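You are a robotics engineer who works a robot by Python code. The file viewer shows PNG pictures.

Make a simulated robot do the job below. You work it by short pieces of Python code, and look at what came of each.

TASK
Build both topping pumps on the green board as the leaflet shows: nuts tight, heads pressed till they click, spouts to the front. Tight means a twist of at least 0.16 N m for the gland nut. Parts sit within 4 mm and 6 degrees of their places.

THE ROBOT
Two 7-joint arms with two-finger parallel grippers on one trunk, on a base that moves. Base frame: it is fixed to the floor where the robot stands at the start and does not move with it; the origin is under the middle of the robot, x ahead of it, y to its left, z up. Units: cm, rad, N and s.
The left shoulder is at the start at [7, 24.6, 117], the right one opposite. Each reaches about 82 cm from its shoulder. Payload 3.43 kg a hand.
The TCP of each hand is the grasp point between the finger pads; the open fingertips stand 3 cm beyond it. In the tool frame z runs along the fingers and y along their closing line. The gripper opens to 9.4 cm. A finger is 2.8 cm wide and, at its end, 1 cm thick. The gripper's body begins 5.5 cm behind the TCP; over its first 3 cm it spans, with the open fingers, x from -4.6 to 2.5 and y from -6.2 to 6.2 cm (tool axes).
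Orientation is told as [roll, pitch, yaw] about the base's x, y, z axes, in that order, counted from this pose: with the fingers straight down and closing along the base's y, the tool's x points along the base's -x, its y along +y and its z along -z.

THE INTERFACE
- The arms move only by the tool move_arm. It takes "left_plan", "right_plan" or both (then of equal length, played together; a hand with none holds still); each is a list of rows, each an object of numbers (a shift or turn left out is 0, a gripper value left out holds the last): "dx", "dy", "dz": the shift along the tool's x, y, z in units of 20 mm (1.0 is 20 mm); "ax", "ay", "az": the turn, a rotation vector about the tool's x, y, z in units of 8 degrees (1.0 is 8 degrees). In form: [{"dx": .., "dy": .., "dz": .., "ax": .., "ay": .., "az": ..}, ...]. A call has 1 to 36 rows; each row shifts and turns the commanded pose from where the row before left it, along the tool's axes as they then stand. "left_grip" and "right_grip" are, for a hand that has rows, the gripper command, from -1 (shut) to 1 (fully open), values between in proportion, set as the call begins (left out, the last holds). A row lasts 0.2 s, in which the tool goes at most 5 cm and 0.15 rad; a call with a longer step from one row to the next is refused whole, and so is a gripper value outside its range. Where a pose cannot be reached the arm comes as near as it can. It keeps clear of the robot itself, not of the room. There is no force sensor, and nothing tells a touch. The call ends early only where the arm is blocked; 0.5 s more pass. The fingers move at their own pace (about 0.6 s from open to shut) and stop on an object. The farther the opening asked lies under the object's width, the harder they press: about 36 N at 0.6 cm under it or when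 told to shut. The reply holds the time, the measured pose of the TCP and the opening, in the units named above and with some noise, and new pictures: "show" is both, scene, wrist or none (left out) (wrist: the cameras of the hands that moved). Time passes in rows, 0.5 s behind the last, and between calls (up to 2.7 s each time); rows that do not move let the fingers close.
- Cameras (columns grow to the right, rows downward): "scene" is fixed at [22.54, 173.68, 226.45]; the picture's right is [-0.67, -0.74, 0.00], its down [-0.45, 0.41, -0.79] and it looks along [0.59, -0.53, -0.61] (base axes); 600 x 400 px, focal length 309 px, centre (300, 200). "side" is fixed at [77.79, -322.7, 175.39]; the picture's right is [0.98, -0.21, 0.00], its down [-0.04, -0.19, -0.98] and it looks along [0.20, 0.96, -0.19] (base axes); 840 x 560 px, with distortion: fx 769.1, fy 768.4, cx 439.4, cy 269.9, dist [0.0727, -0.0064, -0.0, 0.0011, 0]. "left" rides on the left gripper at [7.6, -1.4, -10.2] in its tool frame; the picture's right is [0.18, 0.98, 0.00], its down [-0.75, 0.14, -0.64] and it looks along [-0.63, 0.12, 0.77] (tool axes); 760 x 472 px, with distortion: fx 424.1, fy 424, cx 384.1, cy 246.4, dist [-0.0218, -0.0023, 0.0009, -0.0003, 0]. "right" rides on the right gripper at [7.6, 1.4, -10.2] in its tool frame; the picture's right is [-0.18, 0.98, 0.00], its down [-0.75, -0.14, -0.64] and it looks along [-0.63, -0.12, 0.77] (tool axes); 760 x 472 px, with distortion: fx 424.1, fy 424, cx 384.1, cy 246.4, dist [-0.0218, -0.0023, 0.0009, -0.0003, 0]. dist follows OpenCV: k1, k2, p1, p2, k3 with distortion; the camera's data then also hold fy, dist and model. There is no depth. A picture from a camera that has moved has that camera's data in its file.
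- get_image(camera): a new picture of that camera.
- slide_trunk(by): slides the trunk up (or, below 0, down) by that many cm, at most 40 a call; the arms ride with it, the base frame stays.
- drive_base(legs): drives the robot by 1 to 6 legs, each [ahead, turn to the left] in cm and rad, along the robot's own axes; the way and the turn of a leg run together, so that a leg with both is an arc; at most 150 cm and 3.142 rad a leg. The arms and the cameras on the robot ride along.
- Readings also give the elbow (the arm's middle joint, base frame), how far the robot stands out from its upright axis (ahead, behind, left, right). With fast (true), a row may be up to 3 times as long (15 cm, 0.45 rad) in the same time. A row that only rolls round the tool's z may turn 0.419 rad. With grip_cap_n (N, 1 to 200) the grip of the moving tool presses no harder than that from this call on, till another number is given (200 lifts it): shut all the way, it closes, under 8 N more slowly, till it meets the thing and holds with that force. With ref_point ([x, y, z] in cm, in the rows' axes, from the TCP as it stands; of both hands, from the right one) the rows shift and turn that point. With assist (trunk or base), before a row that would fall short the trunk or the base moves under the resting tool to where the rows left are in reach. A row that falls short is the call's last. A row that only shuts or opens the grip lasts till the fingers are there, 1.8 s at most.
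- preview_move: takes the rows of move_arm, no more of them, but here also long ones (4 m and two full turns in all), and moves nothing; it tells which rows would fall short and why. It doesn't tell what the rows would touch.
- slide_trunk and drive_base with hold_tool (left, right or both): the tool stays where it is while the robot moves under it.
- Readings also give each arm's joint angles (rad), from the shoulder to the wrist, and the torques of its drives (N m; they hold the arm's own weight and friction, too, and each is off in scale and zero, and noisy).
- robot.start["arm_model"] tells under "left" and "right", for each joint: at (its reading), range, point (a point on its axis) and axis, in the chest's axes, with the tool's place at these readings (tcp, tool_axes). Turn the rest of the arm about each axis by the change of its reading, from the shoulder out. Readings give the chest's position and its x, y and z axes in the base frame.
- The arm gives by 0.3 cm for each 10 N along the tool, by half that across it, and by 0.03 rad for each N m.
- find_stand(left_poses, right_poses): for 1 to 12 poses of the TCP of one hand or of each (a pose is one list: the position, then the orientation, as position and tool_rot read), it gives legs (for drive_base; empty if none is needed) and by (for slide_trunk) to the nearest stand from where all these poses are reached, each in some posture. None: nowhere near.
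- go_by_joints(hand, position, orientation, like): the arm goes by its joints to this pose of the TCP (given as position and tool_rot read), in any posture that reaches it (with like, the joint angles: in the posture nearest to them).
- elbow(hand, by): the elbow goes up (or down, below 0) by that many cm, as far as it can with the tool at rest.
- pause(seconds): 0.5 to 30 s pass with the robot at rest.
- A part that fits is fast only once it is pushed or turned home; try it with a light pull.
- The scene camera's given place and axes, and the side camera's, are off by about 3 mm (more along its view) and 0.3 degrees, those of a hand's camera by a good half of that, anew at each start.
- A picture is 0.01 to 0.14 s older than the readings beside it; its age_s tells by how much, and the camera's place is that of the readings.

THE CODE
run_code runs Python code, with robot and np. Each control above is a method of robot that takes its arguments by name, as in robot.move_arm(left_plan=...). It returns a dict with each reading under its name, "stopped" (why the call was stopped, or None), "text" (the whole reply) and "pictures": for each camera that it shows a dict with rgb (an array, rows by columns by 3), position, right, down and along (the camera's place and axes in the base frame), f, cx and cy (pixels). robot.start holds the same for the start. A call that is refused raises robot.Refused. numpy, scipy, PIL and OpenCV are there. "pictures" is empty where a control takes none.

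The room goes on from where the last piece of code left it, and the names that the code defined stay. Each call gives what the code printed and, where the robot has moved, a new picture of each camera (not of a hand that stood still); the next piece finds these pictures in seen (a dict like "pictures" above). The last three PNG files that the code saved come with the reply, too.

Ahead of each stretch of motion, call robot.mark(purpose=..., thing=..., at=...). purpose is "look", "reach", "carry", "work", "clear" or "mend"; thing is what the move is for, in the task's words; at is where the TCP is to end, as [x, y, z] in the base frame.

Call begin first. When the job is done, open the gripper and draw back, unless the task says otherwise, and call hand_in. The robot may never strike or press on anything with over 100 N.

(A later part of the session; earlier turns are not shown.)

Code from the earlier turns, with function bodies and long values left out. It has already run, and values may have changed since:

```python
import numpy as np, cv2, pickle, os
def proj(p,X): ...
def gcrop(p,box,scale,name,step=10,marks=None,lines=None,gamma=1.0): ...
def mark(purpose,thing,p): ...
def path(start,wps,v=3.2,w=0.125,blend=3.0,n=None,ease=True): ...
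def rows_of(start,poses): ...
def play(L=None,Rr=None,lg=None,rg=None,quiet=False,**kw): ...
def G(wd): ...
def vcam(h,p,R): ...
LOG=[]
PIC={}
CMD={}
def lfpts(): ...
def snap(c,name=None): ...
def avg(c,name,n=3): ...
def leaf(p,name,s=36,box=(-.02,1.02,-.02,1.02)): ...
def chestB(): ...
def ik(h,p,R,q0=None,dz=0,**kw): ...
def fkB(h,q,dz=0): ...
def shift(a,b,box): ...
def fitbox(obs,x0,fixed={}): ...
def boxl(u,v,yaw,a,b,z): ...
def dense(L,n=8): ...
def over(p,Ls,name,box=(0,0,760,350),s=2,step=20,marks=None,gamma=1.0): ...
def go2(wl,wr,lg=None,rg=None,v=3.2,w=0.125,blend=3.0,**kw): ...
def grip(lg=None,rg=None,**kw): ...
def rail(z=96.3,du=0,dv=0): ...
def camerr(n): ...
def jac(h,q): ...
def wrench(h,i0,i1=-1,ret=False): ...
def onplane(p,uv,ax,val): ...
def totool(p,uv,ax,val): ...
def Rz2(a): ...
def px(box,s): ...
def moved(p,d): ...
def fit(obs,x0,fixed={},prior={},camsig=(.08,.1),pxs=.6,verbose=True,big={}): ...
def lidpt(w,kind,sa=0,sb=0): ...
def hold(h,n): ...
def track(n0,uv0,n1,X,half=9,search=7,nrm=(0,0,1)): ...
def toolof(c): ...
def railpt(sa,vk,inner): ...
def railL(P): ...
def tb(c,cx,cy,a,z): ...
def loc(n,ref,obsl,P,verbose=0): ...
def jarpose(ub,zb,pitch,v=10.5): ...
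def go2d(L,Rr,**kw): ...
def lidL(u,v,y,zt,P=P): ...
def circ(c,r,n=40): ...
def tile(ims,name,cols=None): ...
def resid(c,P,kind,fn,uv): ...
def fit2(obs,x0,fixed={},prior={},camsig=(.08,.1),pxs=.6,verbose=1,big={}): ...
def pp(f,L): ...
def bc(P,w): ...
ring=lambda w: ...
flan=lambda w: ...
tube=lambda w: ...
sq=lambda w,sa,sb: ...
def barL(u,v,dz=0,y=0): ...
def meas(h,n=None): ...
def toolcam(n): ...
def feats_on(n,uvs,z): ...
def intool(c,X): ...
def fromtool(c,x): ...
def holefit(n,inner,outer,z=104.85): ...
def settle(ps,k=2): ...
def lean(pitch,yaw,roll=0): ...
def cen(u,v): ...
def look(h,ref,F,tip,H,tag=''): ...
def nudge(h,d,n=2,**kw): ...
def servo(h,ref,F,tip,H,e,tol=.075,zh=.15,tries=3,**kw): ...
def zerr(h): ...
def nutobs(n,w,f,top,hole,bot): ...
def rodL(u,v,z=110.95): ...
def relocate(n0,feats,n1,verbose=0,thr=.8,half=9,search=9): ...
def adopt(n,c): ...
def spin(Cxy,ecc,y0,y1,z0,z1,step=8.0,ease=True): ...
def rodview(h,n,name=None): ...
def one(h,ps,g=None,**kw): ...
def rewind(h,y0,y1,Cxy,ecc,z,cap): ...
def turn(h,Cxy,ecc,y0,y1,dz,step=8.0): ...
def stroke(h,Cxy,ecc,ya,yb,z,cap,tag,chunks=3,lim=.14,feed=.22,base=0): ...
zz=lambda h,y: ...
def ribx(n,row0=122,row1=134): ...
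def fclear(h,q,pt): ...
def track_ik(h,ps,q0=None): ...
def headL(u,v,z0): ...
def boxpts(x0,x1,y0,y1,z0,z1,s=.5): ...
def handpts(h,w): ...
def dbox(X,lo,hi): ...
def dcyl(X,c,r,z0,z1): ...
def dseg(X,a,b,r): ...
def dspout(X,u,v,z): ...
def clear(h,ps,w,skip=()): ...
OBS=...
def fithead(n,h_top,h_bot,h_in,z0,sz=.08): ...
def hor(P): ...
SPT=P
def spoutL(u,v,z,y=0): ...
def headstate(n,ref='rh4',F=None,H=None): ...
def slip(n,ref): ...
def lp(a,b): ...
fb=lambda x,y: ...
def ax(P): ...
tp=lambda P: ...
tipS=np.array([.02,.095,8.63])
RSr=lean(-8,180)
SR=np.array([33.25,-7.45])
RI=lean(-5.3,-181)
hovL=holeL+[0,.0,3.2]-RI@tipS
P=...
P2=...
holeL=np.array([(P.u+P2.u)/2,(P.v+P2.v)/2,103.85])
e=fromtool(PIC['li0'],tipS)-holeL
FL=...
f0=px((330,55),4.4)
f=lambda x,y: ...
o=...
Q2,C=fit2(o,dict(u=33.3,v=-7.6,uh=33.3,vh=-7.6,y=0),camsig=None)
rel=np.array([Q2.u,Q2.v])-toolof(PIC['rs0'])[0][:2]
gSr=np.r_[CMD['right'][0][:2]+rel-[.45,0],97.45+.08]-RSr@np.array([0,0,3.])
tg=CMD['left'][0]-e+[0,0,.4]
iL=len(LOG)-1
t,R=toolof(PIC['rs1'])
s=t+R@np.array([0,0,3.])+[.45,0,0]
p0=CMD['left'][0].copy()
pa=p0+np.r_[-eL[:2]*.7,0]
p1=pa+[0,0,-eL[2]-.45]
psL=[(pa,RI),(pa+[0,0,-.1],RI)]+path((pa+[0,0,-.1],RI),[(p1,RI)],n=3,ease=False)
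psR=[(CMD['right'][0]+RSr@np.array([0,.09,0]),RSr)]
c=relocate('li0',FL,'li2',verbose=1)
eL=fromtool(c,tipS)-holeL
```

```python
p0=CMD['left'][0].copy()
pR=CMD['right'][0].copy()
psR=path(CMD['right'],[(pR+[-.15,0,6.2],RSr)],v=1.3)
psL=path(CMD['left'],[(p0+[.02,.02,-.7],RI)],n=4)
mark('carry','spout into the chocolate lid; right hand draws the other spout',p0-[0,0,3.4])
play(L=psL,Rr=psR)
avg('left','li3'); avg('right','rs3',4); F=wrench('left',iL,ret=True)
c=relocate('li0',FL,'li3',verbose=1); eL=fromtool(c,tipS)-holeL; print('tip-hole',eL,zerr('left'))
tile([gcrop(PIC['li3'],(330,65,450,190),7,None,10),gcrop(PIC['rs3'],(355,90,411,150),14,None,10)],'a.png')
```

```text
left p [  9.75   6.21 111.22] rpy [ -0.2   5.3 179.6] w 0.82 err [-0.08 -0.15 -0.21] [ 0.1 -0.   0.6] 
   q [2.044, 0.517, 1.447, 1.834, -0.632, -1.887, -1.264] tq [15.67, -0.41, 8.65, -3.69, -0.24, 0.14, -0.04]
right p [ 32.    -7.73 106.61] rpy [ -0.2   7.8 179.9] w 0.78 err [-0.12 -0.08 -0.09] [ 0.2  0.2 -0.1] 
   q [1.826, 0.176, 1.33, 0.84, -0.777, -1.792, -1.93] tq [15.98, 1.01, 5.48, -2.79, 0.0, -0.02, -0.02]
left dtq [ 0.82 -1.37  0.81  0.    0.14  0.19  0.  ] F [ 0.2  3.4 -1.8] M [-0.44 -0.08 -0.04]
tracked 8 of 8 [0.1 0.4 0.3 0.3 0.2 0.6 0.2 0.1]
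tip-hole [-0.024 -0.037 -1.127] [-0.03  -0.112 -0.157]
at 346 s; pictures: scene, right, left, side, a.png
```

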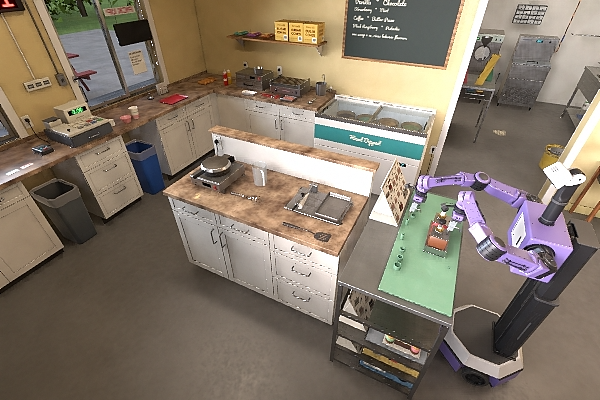

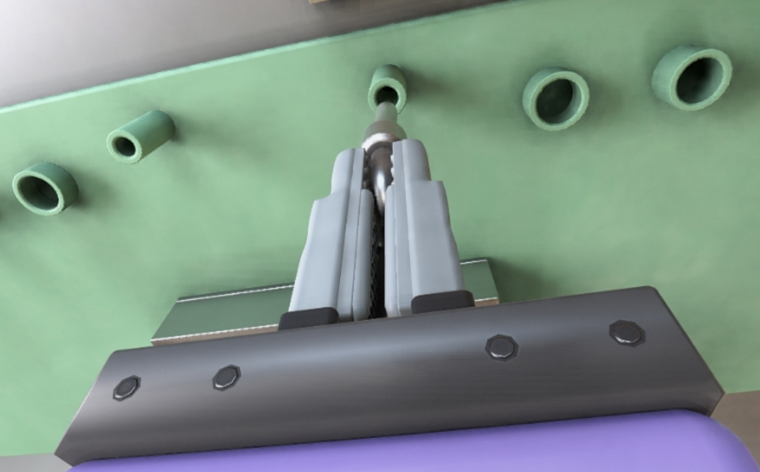

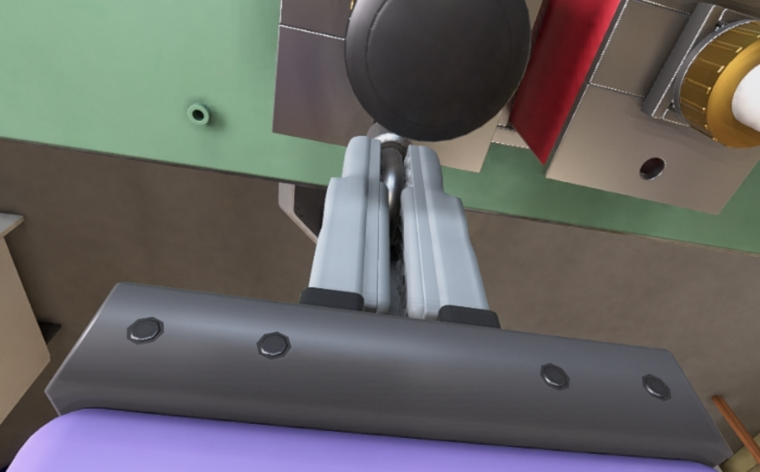

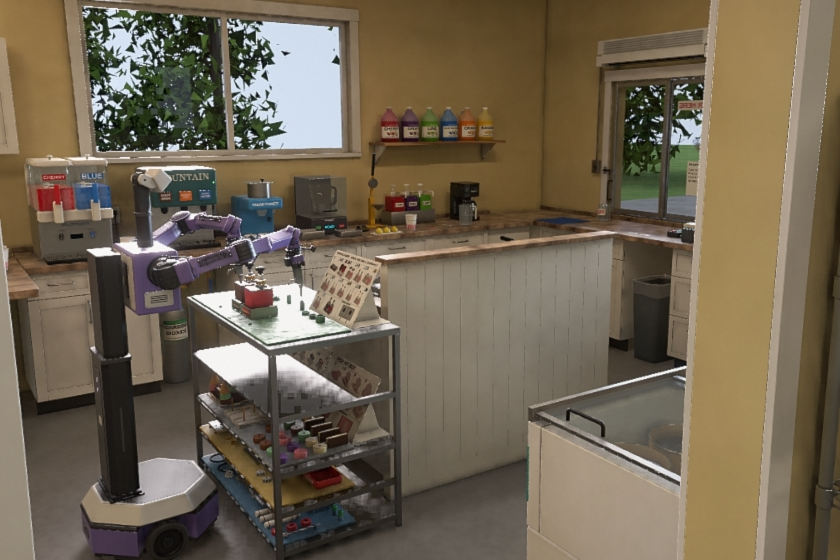

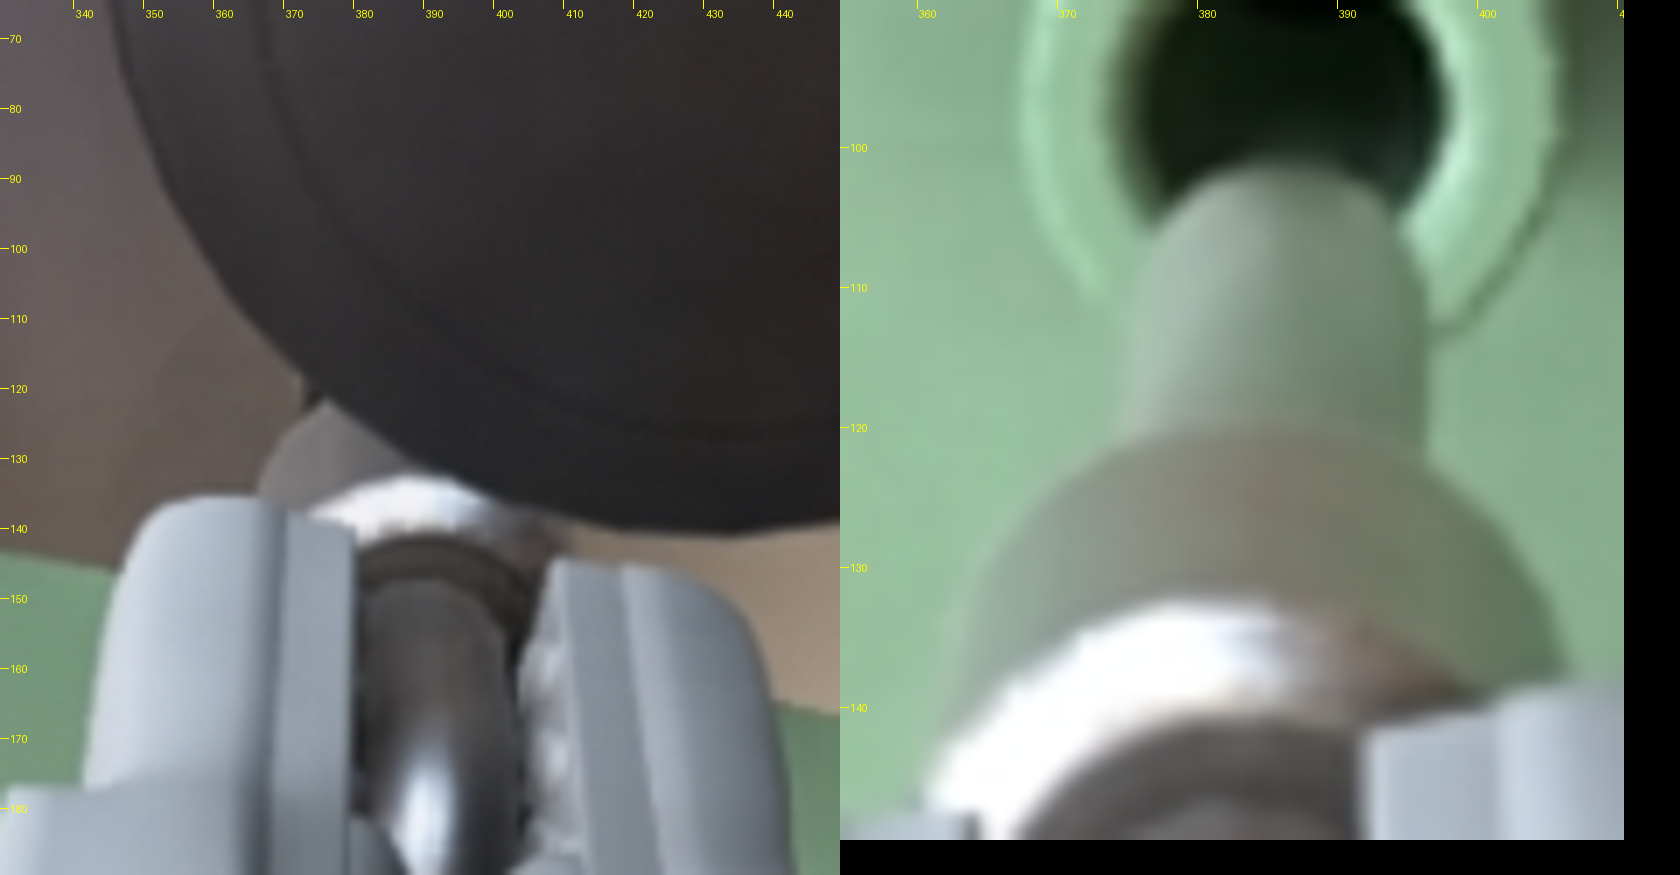

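```python
p0=CMD['left'][0].copy(); zs=p0[2]-(3.72+eL[2]); print('seat cmd',zs)
p1=np.r_[p0[:2]+[.02,.03],zs+.1]
psL=path(CMD['left'],[(p1,RI)],v=.8)+[(p1-[0,0,d],RI) for d in(.3,.6,.85)]
mark('work','spout (chocolate): push home',p1)
play(L=psL)
avg('left','li4'); F=wrench('left',iL,ret=True)
c=relocate('li0',FL,'li4',verbose=1,thr=.7); eL=fromtool(c,tipS)-holeL; print('tip-hole',eL,zerr('left'))
sB=avg('side','sdF',6); cc=proj(sB,np.array([10.6,6.2,106])); 
over(sB,[L+[0,0,0] for L in spoutL(10.7,6.2,103.85)][:4],'a.png',box=(int(cc[0])-24,int(cc[1])-18,int(cc[0])+24,int(cc[1])+14),s=22,step=5)
```

```text
seat cmd 108.84040711416881
left p [  9.87   6.32 108.82] rpy [  0.1   5.7 179.6] w 0.82 err [ 0.02 -0.07  0.73] [-0.2 -0.4  0.6] 
   q [1.986, 0.529, 1.443, 1.869, -0.717, -1.845, -1.26] tq [8.88, -1.68, 2.47, -0.51, 0.29, 0.46, -0.02]
left dtq [-5.97 -2.64 -5.37  3.18  0.67  0.51  0.02] F [ 2.7  2.4 17.1] M [-0.06  0.25 -0.03]
tracked 8 of 8 [0.2 0.2 0.2 0.5 0.5 0.6 0.2 0.3]
tip-hole [-0.003 -0.044 -3.565] [-0.021 -0.119  0.817]
at 348 s; pictures: scene, left, side, a.png
```

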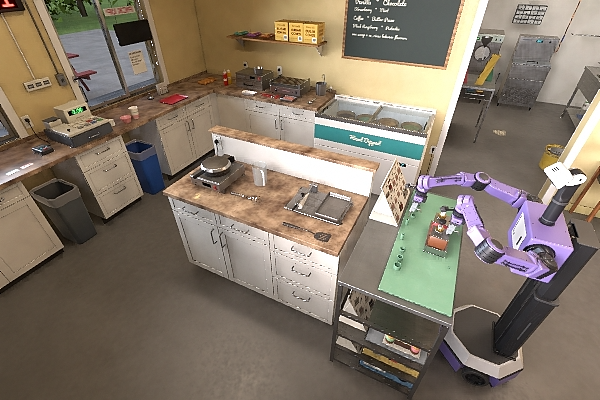

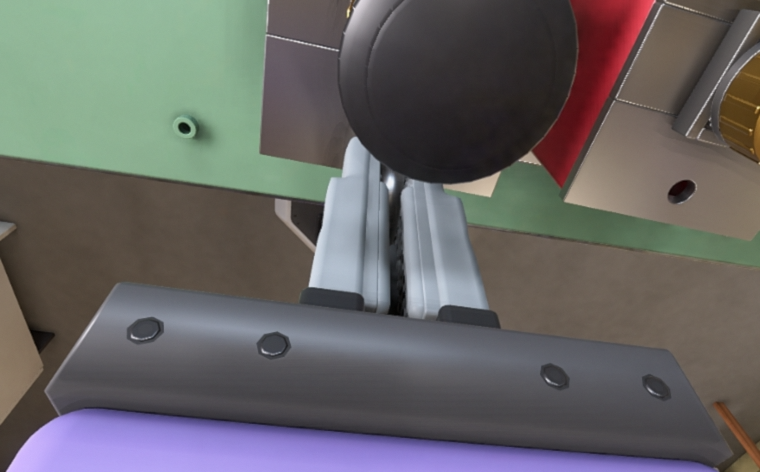

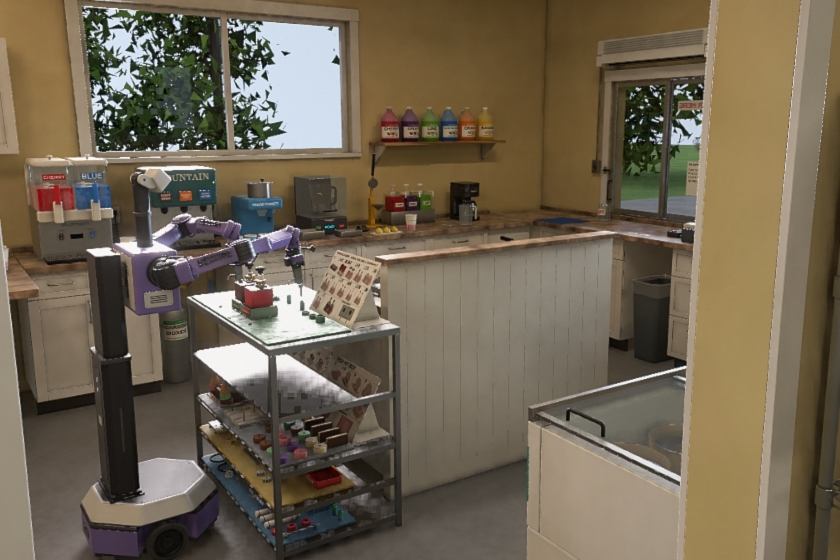

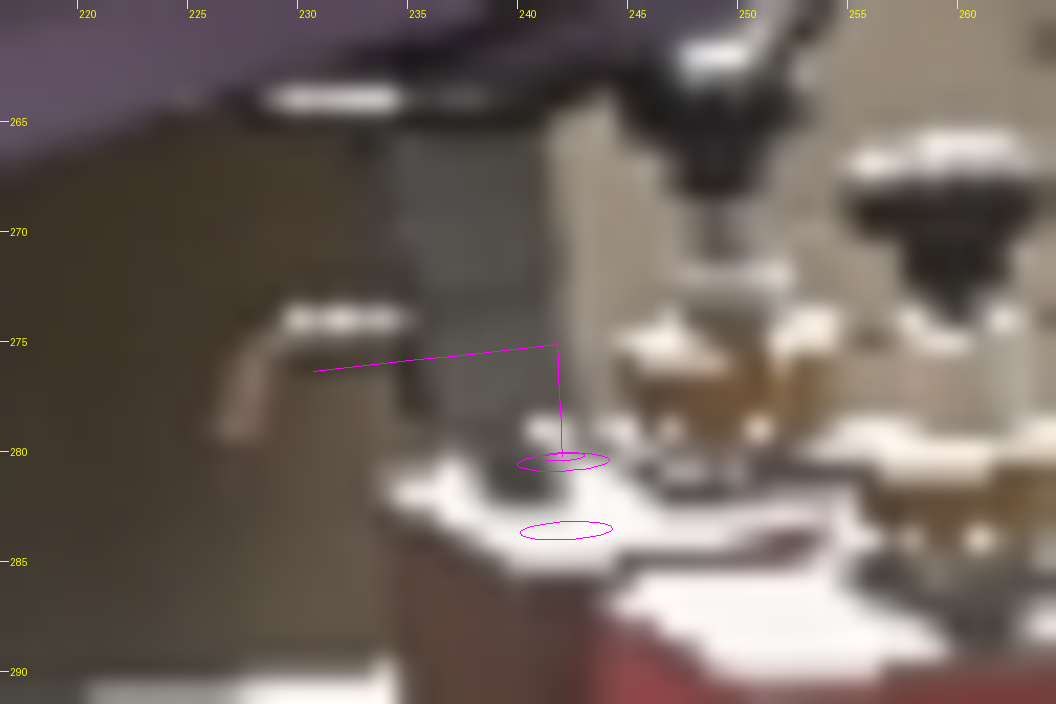

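```python
z4=eL[2]
nudge('left',[0,0,-.45],n=2)
avg('left','li5'); F=wrench('left',iL,ret=True)
c=relocate('li0',FL,'li5',verbose=1,thr=.7); eL=fromtool(c,tipS)-holeL; print('tip-hole',eL,'before',z4,zerr('left'))
print(shift(PIC['li4'],PIC['li5'],(560,60,740,230)))
avg('side','sdG',6)
f=lambda x,y:px((355,90),14)(x-840,y)
t3,R3_=toolof(PIC['rs3'])
o=[('rs3','circ',lambda P:(tp(P),.5,ax(P)),pp(f,[(1290,160),(1220,175),(1165,222),(1360,180),(1408,235)])),
('rs3','cyl',lambda P:(tp(P),.5,ax(P)),pp(f,[(1130,330),(1120,410),(1428,350),(1428,430)])),
('rs3','circ',lambda P:(tp(P)+3.75*ax(P),.9,ax(P)),pp(f,[(1270,420),(1110,448),(1010,525),(955,625),(1420,460),(1510,545),(1560,640)])),
('rs3','circ',lambda P:(tp(P)+(3.75+1.42)*ax(P),.9,ax(P)),pp(f,[(1230,598),(1090,630),(980,715),(1380,630)]))]
zt=(t3+R3_@np.array([.02,0,8.68]))[2]
P,C=fit2(o,dict(u=33.3,v=-7.7,z=zt,a=-2.8,b=0),camsig=None,prior=dict(z=(zt,.1)))
tipSr=intool(PIC['rs3'],tp(P)); axR=R3_.T@ax(P); print(tipSr,axR)
```

```text
left dtq [-11.18  -3.18  -8.21   4.22   0.72   0.45  -0.01] F [ 2.1  2.5 26.6] M [-0.08  0.27  0.01]
tracked 8 of 8 [0.2 0.3 0.4 0.7 0.6 0.6 0.3 0.4]
tip-hole [-0.004 -0.06  -3.609] before -3.564955686500582 [-0.065 -0.117  1.194]
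[ 0.185 -0.23 ]
u=33.25(0.03) v=-7.67(0.02) z=98.06(0.10) a=-2.74(0.22) b=0.28(0.26)
max res px [0.3 0.4 0.5 0.3]
[-0.037  0.067  8.73 ] [ 0.089 -0.008 -0.996]
at 348 s; pictures: scene, side
```

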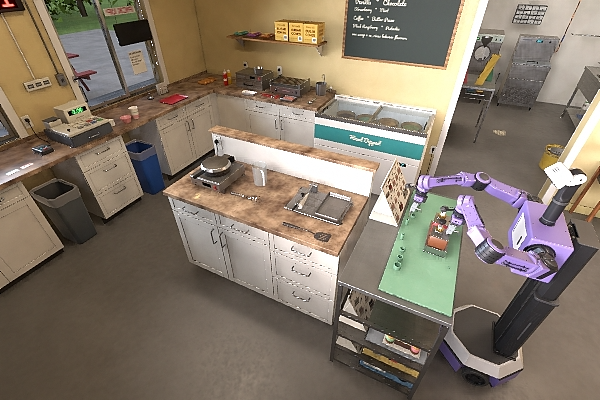

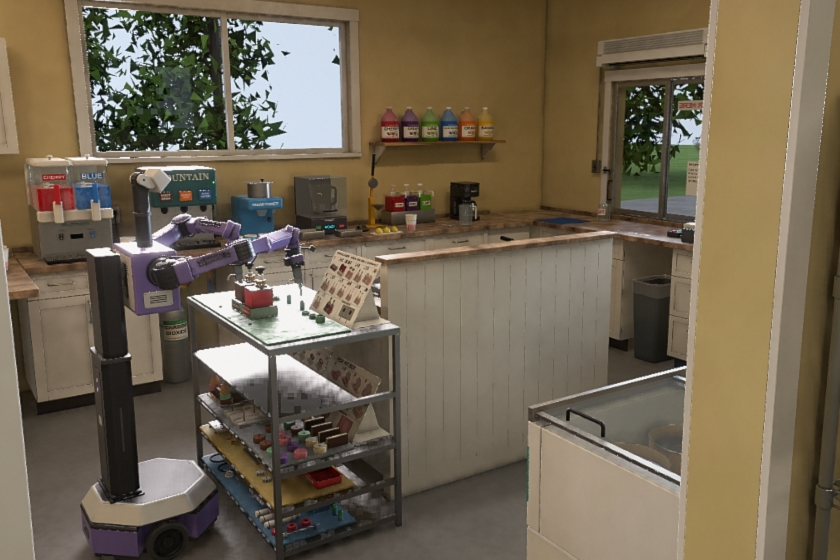

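```python
p0=CMD['left'][0].copy(); pe=np.r_[p0[:2]+[0,-.03],108.85]
mark('clear','spout (chocolate): ease off and let go',pe)
play(L=path(CMD['left'],[(pe,RI)],n=3),quiet=True)
tipSr=np.array([-.03,.067,8.68]); RIr=lean(-5.3,179)
holeR=np.array([10.7,-6.35,103.85])
hovR=holeR+[0,0,3.4]-RIr@tipSr
restL=np.array([6,30,119.])
psL=[CMD['left']]*2+path(CMD['left'],[(pe+[-.6,0,7.5],RI),(restL,RI)],v=2.8,blend=2.5)
psR=path(CMD['right'],[((26,-13.5,113.5),RSr),((10.5,-15,116.5),RIr),(hovR,RIr)],v=2.4,blend=[5,5])
n=max(len(psR),len(psL)); print(len(psL),len(psR))
psR+= [psR[-1]]*(n-len(psR)); psL+=[psL[-1]]*(n-len(psL))
print(np.round([np.linalg.norm((a[0]-b[0])[:2]) for a,b in zip(psL,psR)]))
OBS['spR']=lambda X:dcyl(X,(33.4,-7.6),1,91,95.55); OBS['spL2']=lambda X:dspout(X,10.7,6.2,104.0)
clear('left',psL[2:],3.0); clear('right',psR,.8)
sp=np.array([tipSr+axR*s for s in np.linspace(0,7.5,10)]+[tipSr+axR*7.5+np.array([-.996,0,-.089])*s for s in np.linspace(0,6,8)]+[tipSr+axR*5.9+np.array([-.996,0,-.089])*6])
print({o:round(float(min(fn(p+sp@R.T).min() for p,R in psR)),1) for o,fn in OBS.items()})
t=robot.preview_move(left_plan=rows_of(CMD['left'],psL),right_plan=rows_of(CMD['right'],psR))['text'][:800]; print(t)
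```

```text
16 17
[26. 26. 26. 26. 25. 26. 27. 29. 30. 33. 35. 37. 38. 39. 38. 37. 36.]
left [((0.91, 0), ('fing', 'spL2')), ((1.16, 0), ('fing', 'nutL')), ((2.42, 2), ('fing', 'rodL'))]
right [((1.6, 15), ('fing', 'rodR'))]
{'lids': 3.3, 'rail': 9.6, 'nutL': 10.5, 'nutR': 1.7, 'rodL': 11.4, 'rodR': 2.6, 'spL': 14.7, 'spR': 3.1, 'leaflet': 8.3, 'spL2': 11.9}
every row is in reach
at 349 s; pictures: scene, side
```

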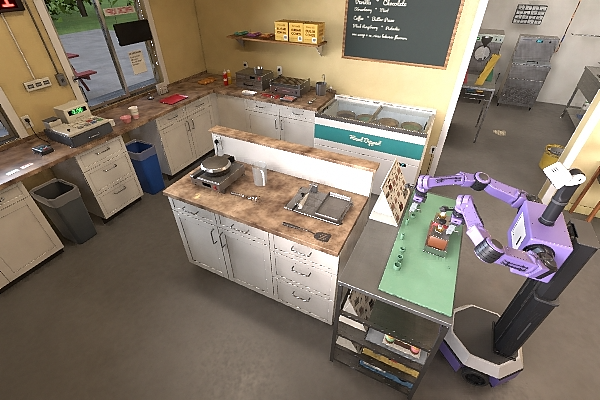

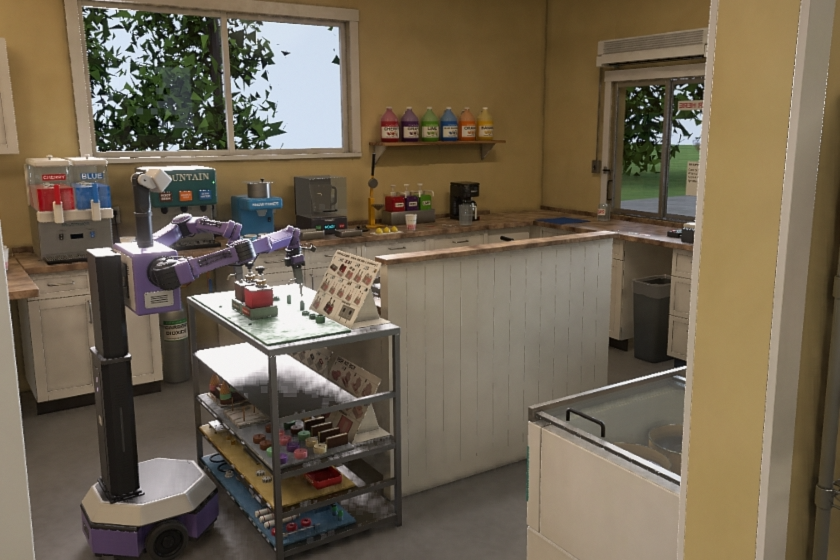

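```python
clear('left',psL,9.4)
mark('carry','spout to the strawberry lid; left hand draws back',hovR)
play(L=psL,Rr=psR,lg=1)
avg('right','ri2',5); avg('left','lz0'); meas('right','ri2')
over(PIC['ri2'],[circ(holeR,.6),circ(fromtool(PIC['ri2'],tipSr),.5)],'a.png',box=(355,55,420,135),s=12,step=10)
sB=avg('side','sdH',6); cc=proj(sB,np.array([10.6,6.2,106])); b=(int(cc[0])-22,int(cc[1])-18,int(cc[0])+18,int(cc[1])+12)
tile([gcrop(PIC['sdG'],b,22,None,5),gcrop(sB,b,22,None,5)],'b.png')
over(PIC['ri2'],spoutL(10.75,6.45,104.0)[:4],'c.png',box=(60,90,260,310),s=4.5,step=10)
```

```text
left [((1.87, 0), ('fing', 'lids')), ((2.22, 0), ('body', 'rodL'))]
left p [  6.    30.01 118.91] rpy [ -0.1   5.4 179.1] w 9.42 err [ 0.    0.01 -0.09] [ 0.  -0.1  0.1] 
   q [2.29, 1.211, 1.414, 2.021, -0.295, -2.363, -1.433] tq [11.12, -6.43, 7.0, -3.09, -0.27, -0.03, 0.0]
right p [  9.94  -6.35 115.84] rpy [ -0.1   5.2 179. ] w 0.78 err [ 0.01 -0.06 -0.06] [ 0.   0.1 -0. ] 
   q [2.246, 0.562, 1.335, 1.81, -0.473, -1.88, -1.325] tq [10.6, 0.95, 6.67, -4.45, -0.14, 0.05, 0.02]
right read [ 0.012 -0.063 -0.056] fk [ 0.014  0.018 -0.032] cam [ 0.139 -0.031 -0.041]
at 354 s; pictures: scene, right, left, side, a.png, b.png, c.png
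```

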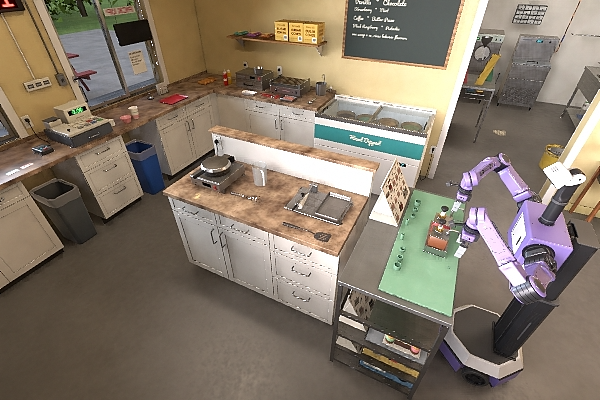

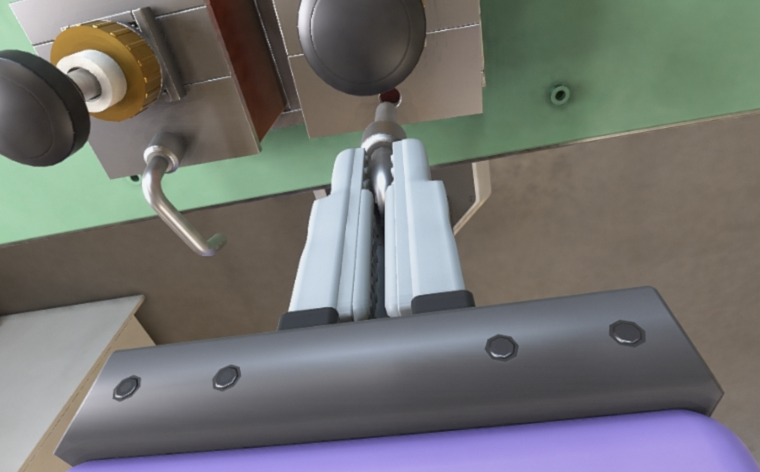

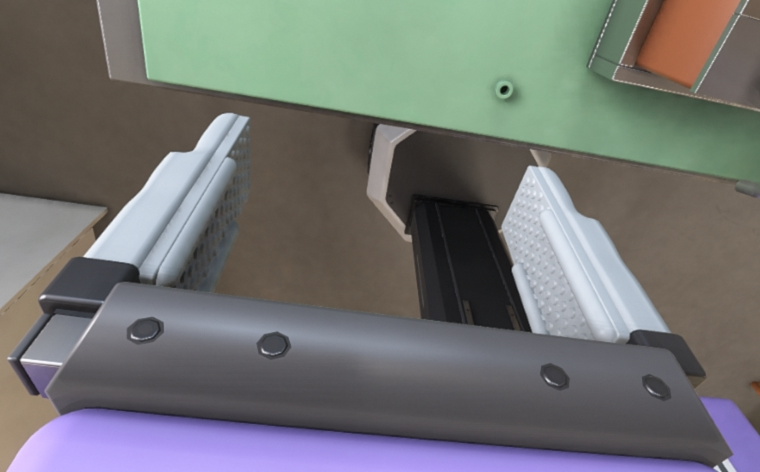

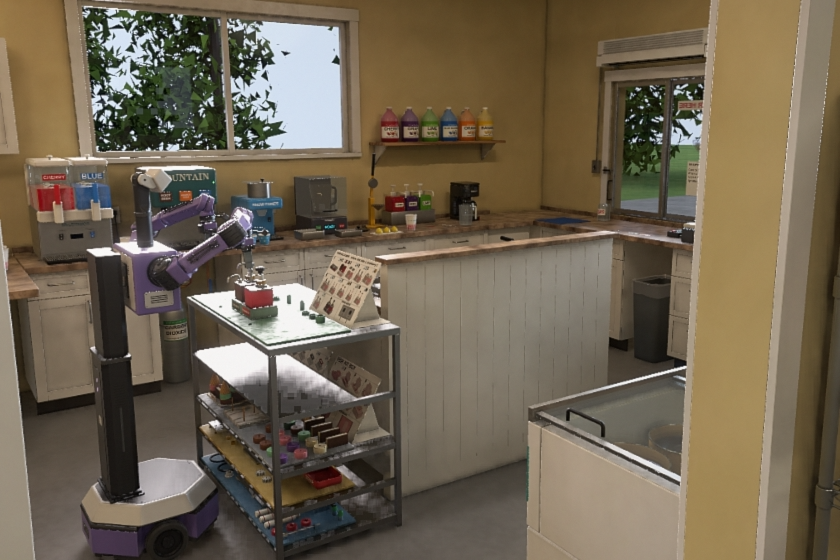

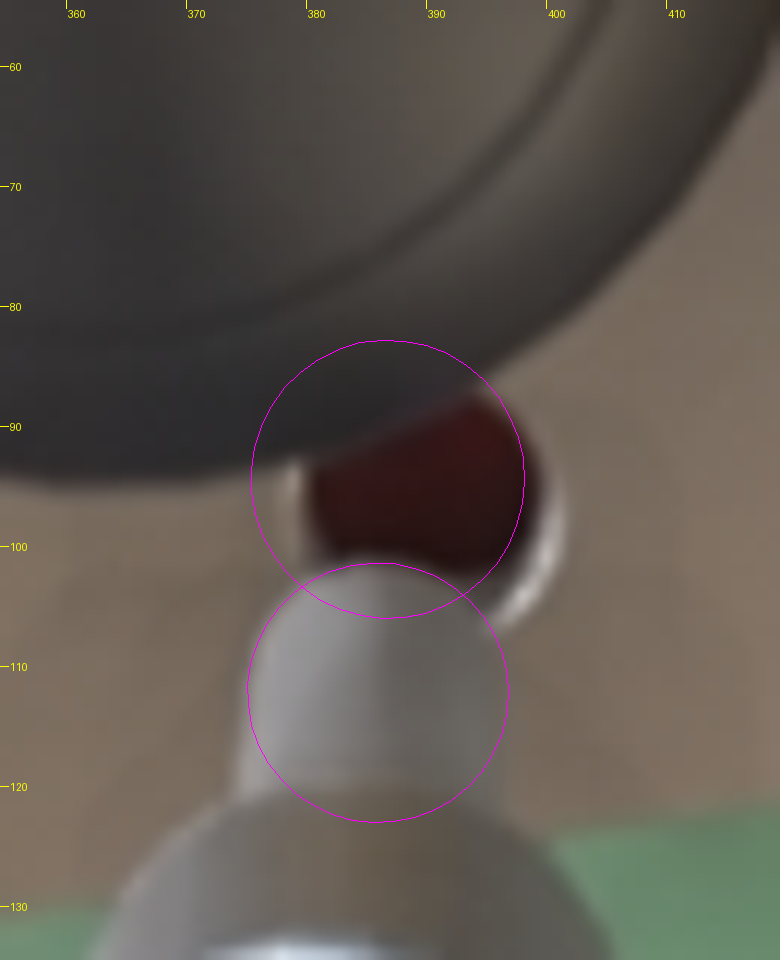

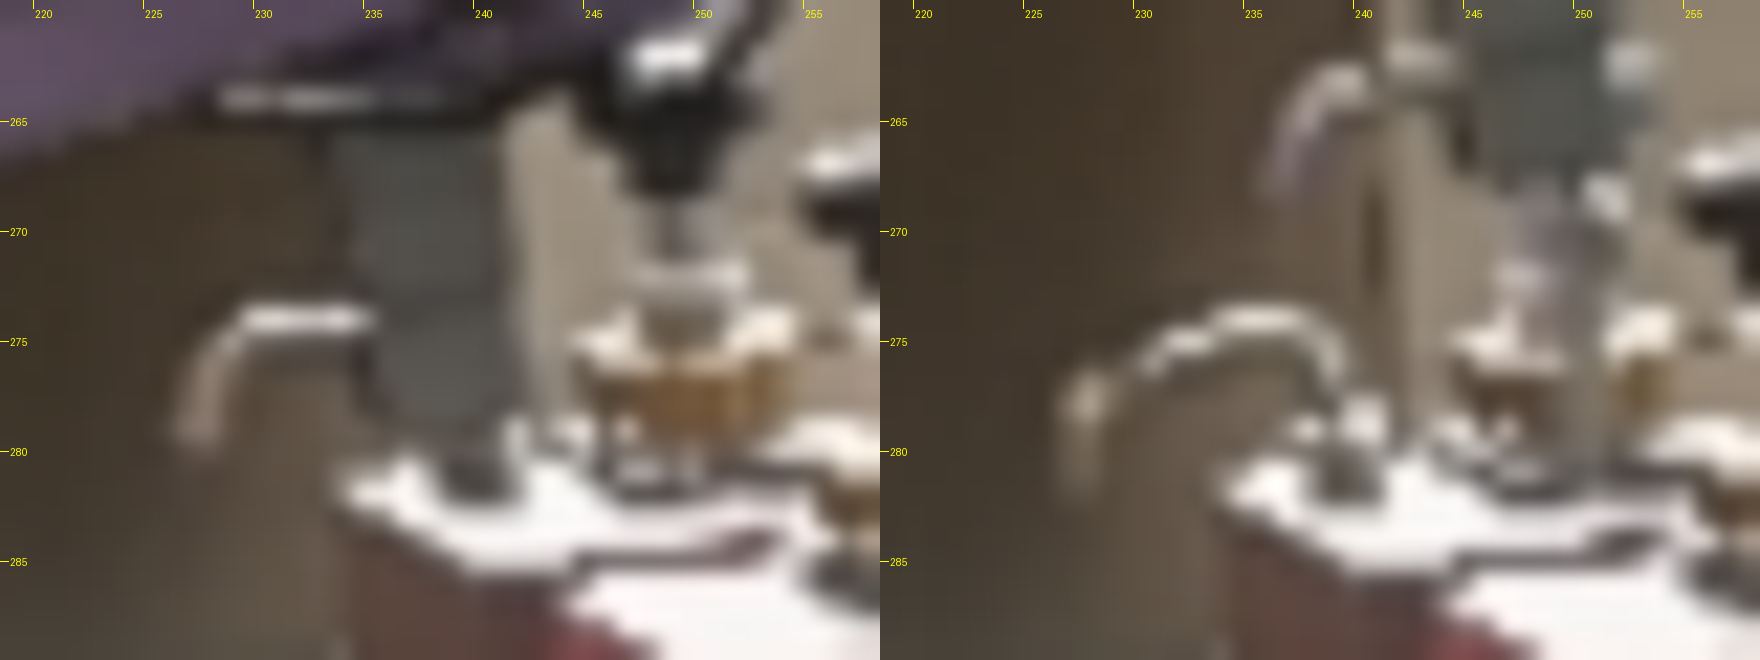

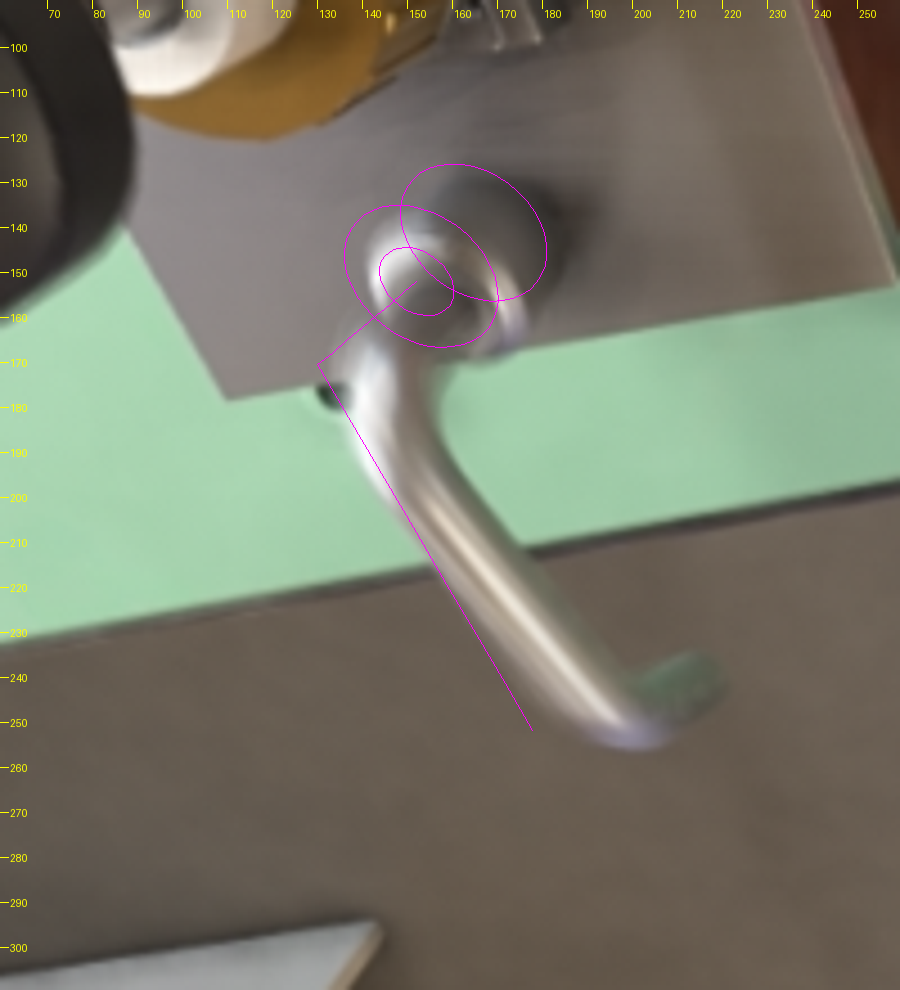

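```python
tile([gcrop(PIC['ri2'],(125,115,235,265),8,None,10,gamma=.9),gcrop(PIC['lz0'],(700,150,760,220),10,None,10)],'a.png')
# nozzle geometry from the holder views
print('nozzle ray lc1',px((230,0),4)(140,345))
tile([gcrop(PIC['ls0'],(595,120,715,300),6,None,10),gcrop(PIC['rb3'],(50,0,140,80),10,None,10)],'b.png')
```

```text
nozzle ray lc1 [264.5   85.75]
at 354 s; pictures: a.png, b.png
```

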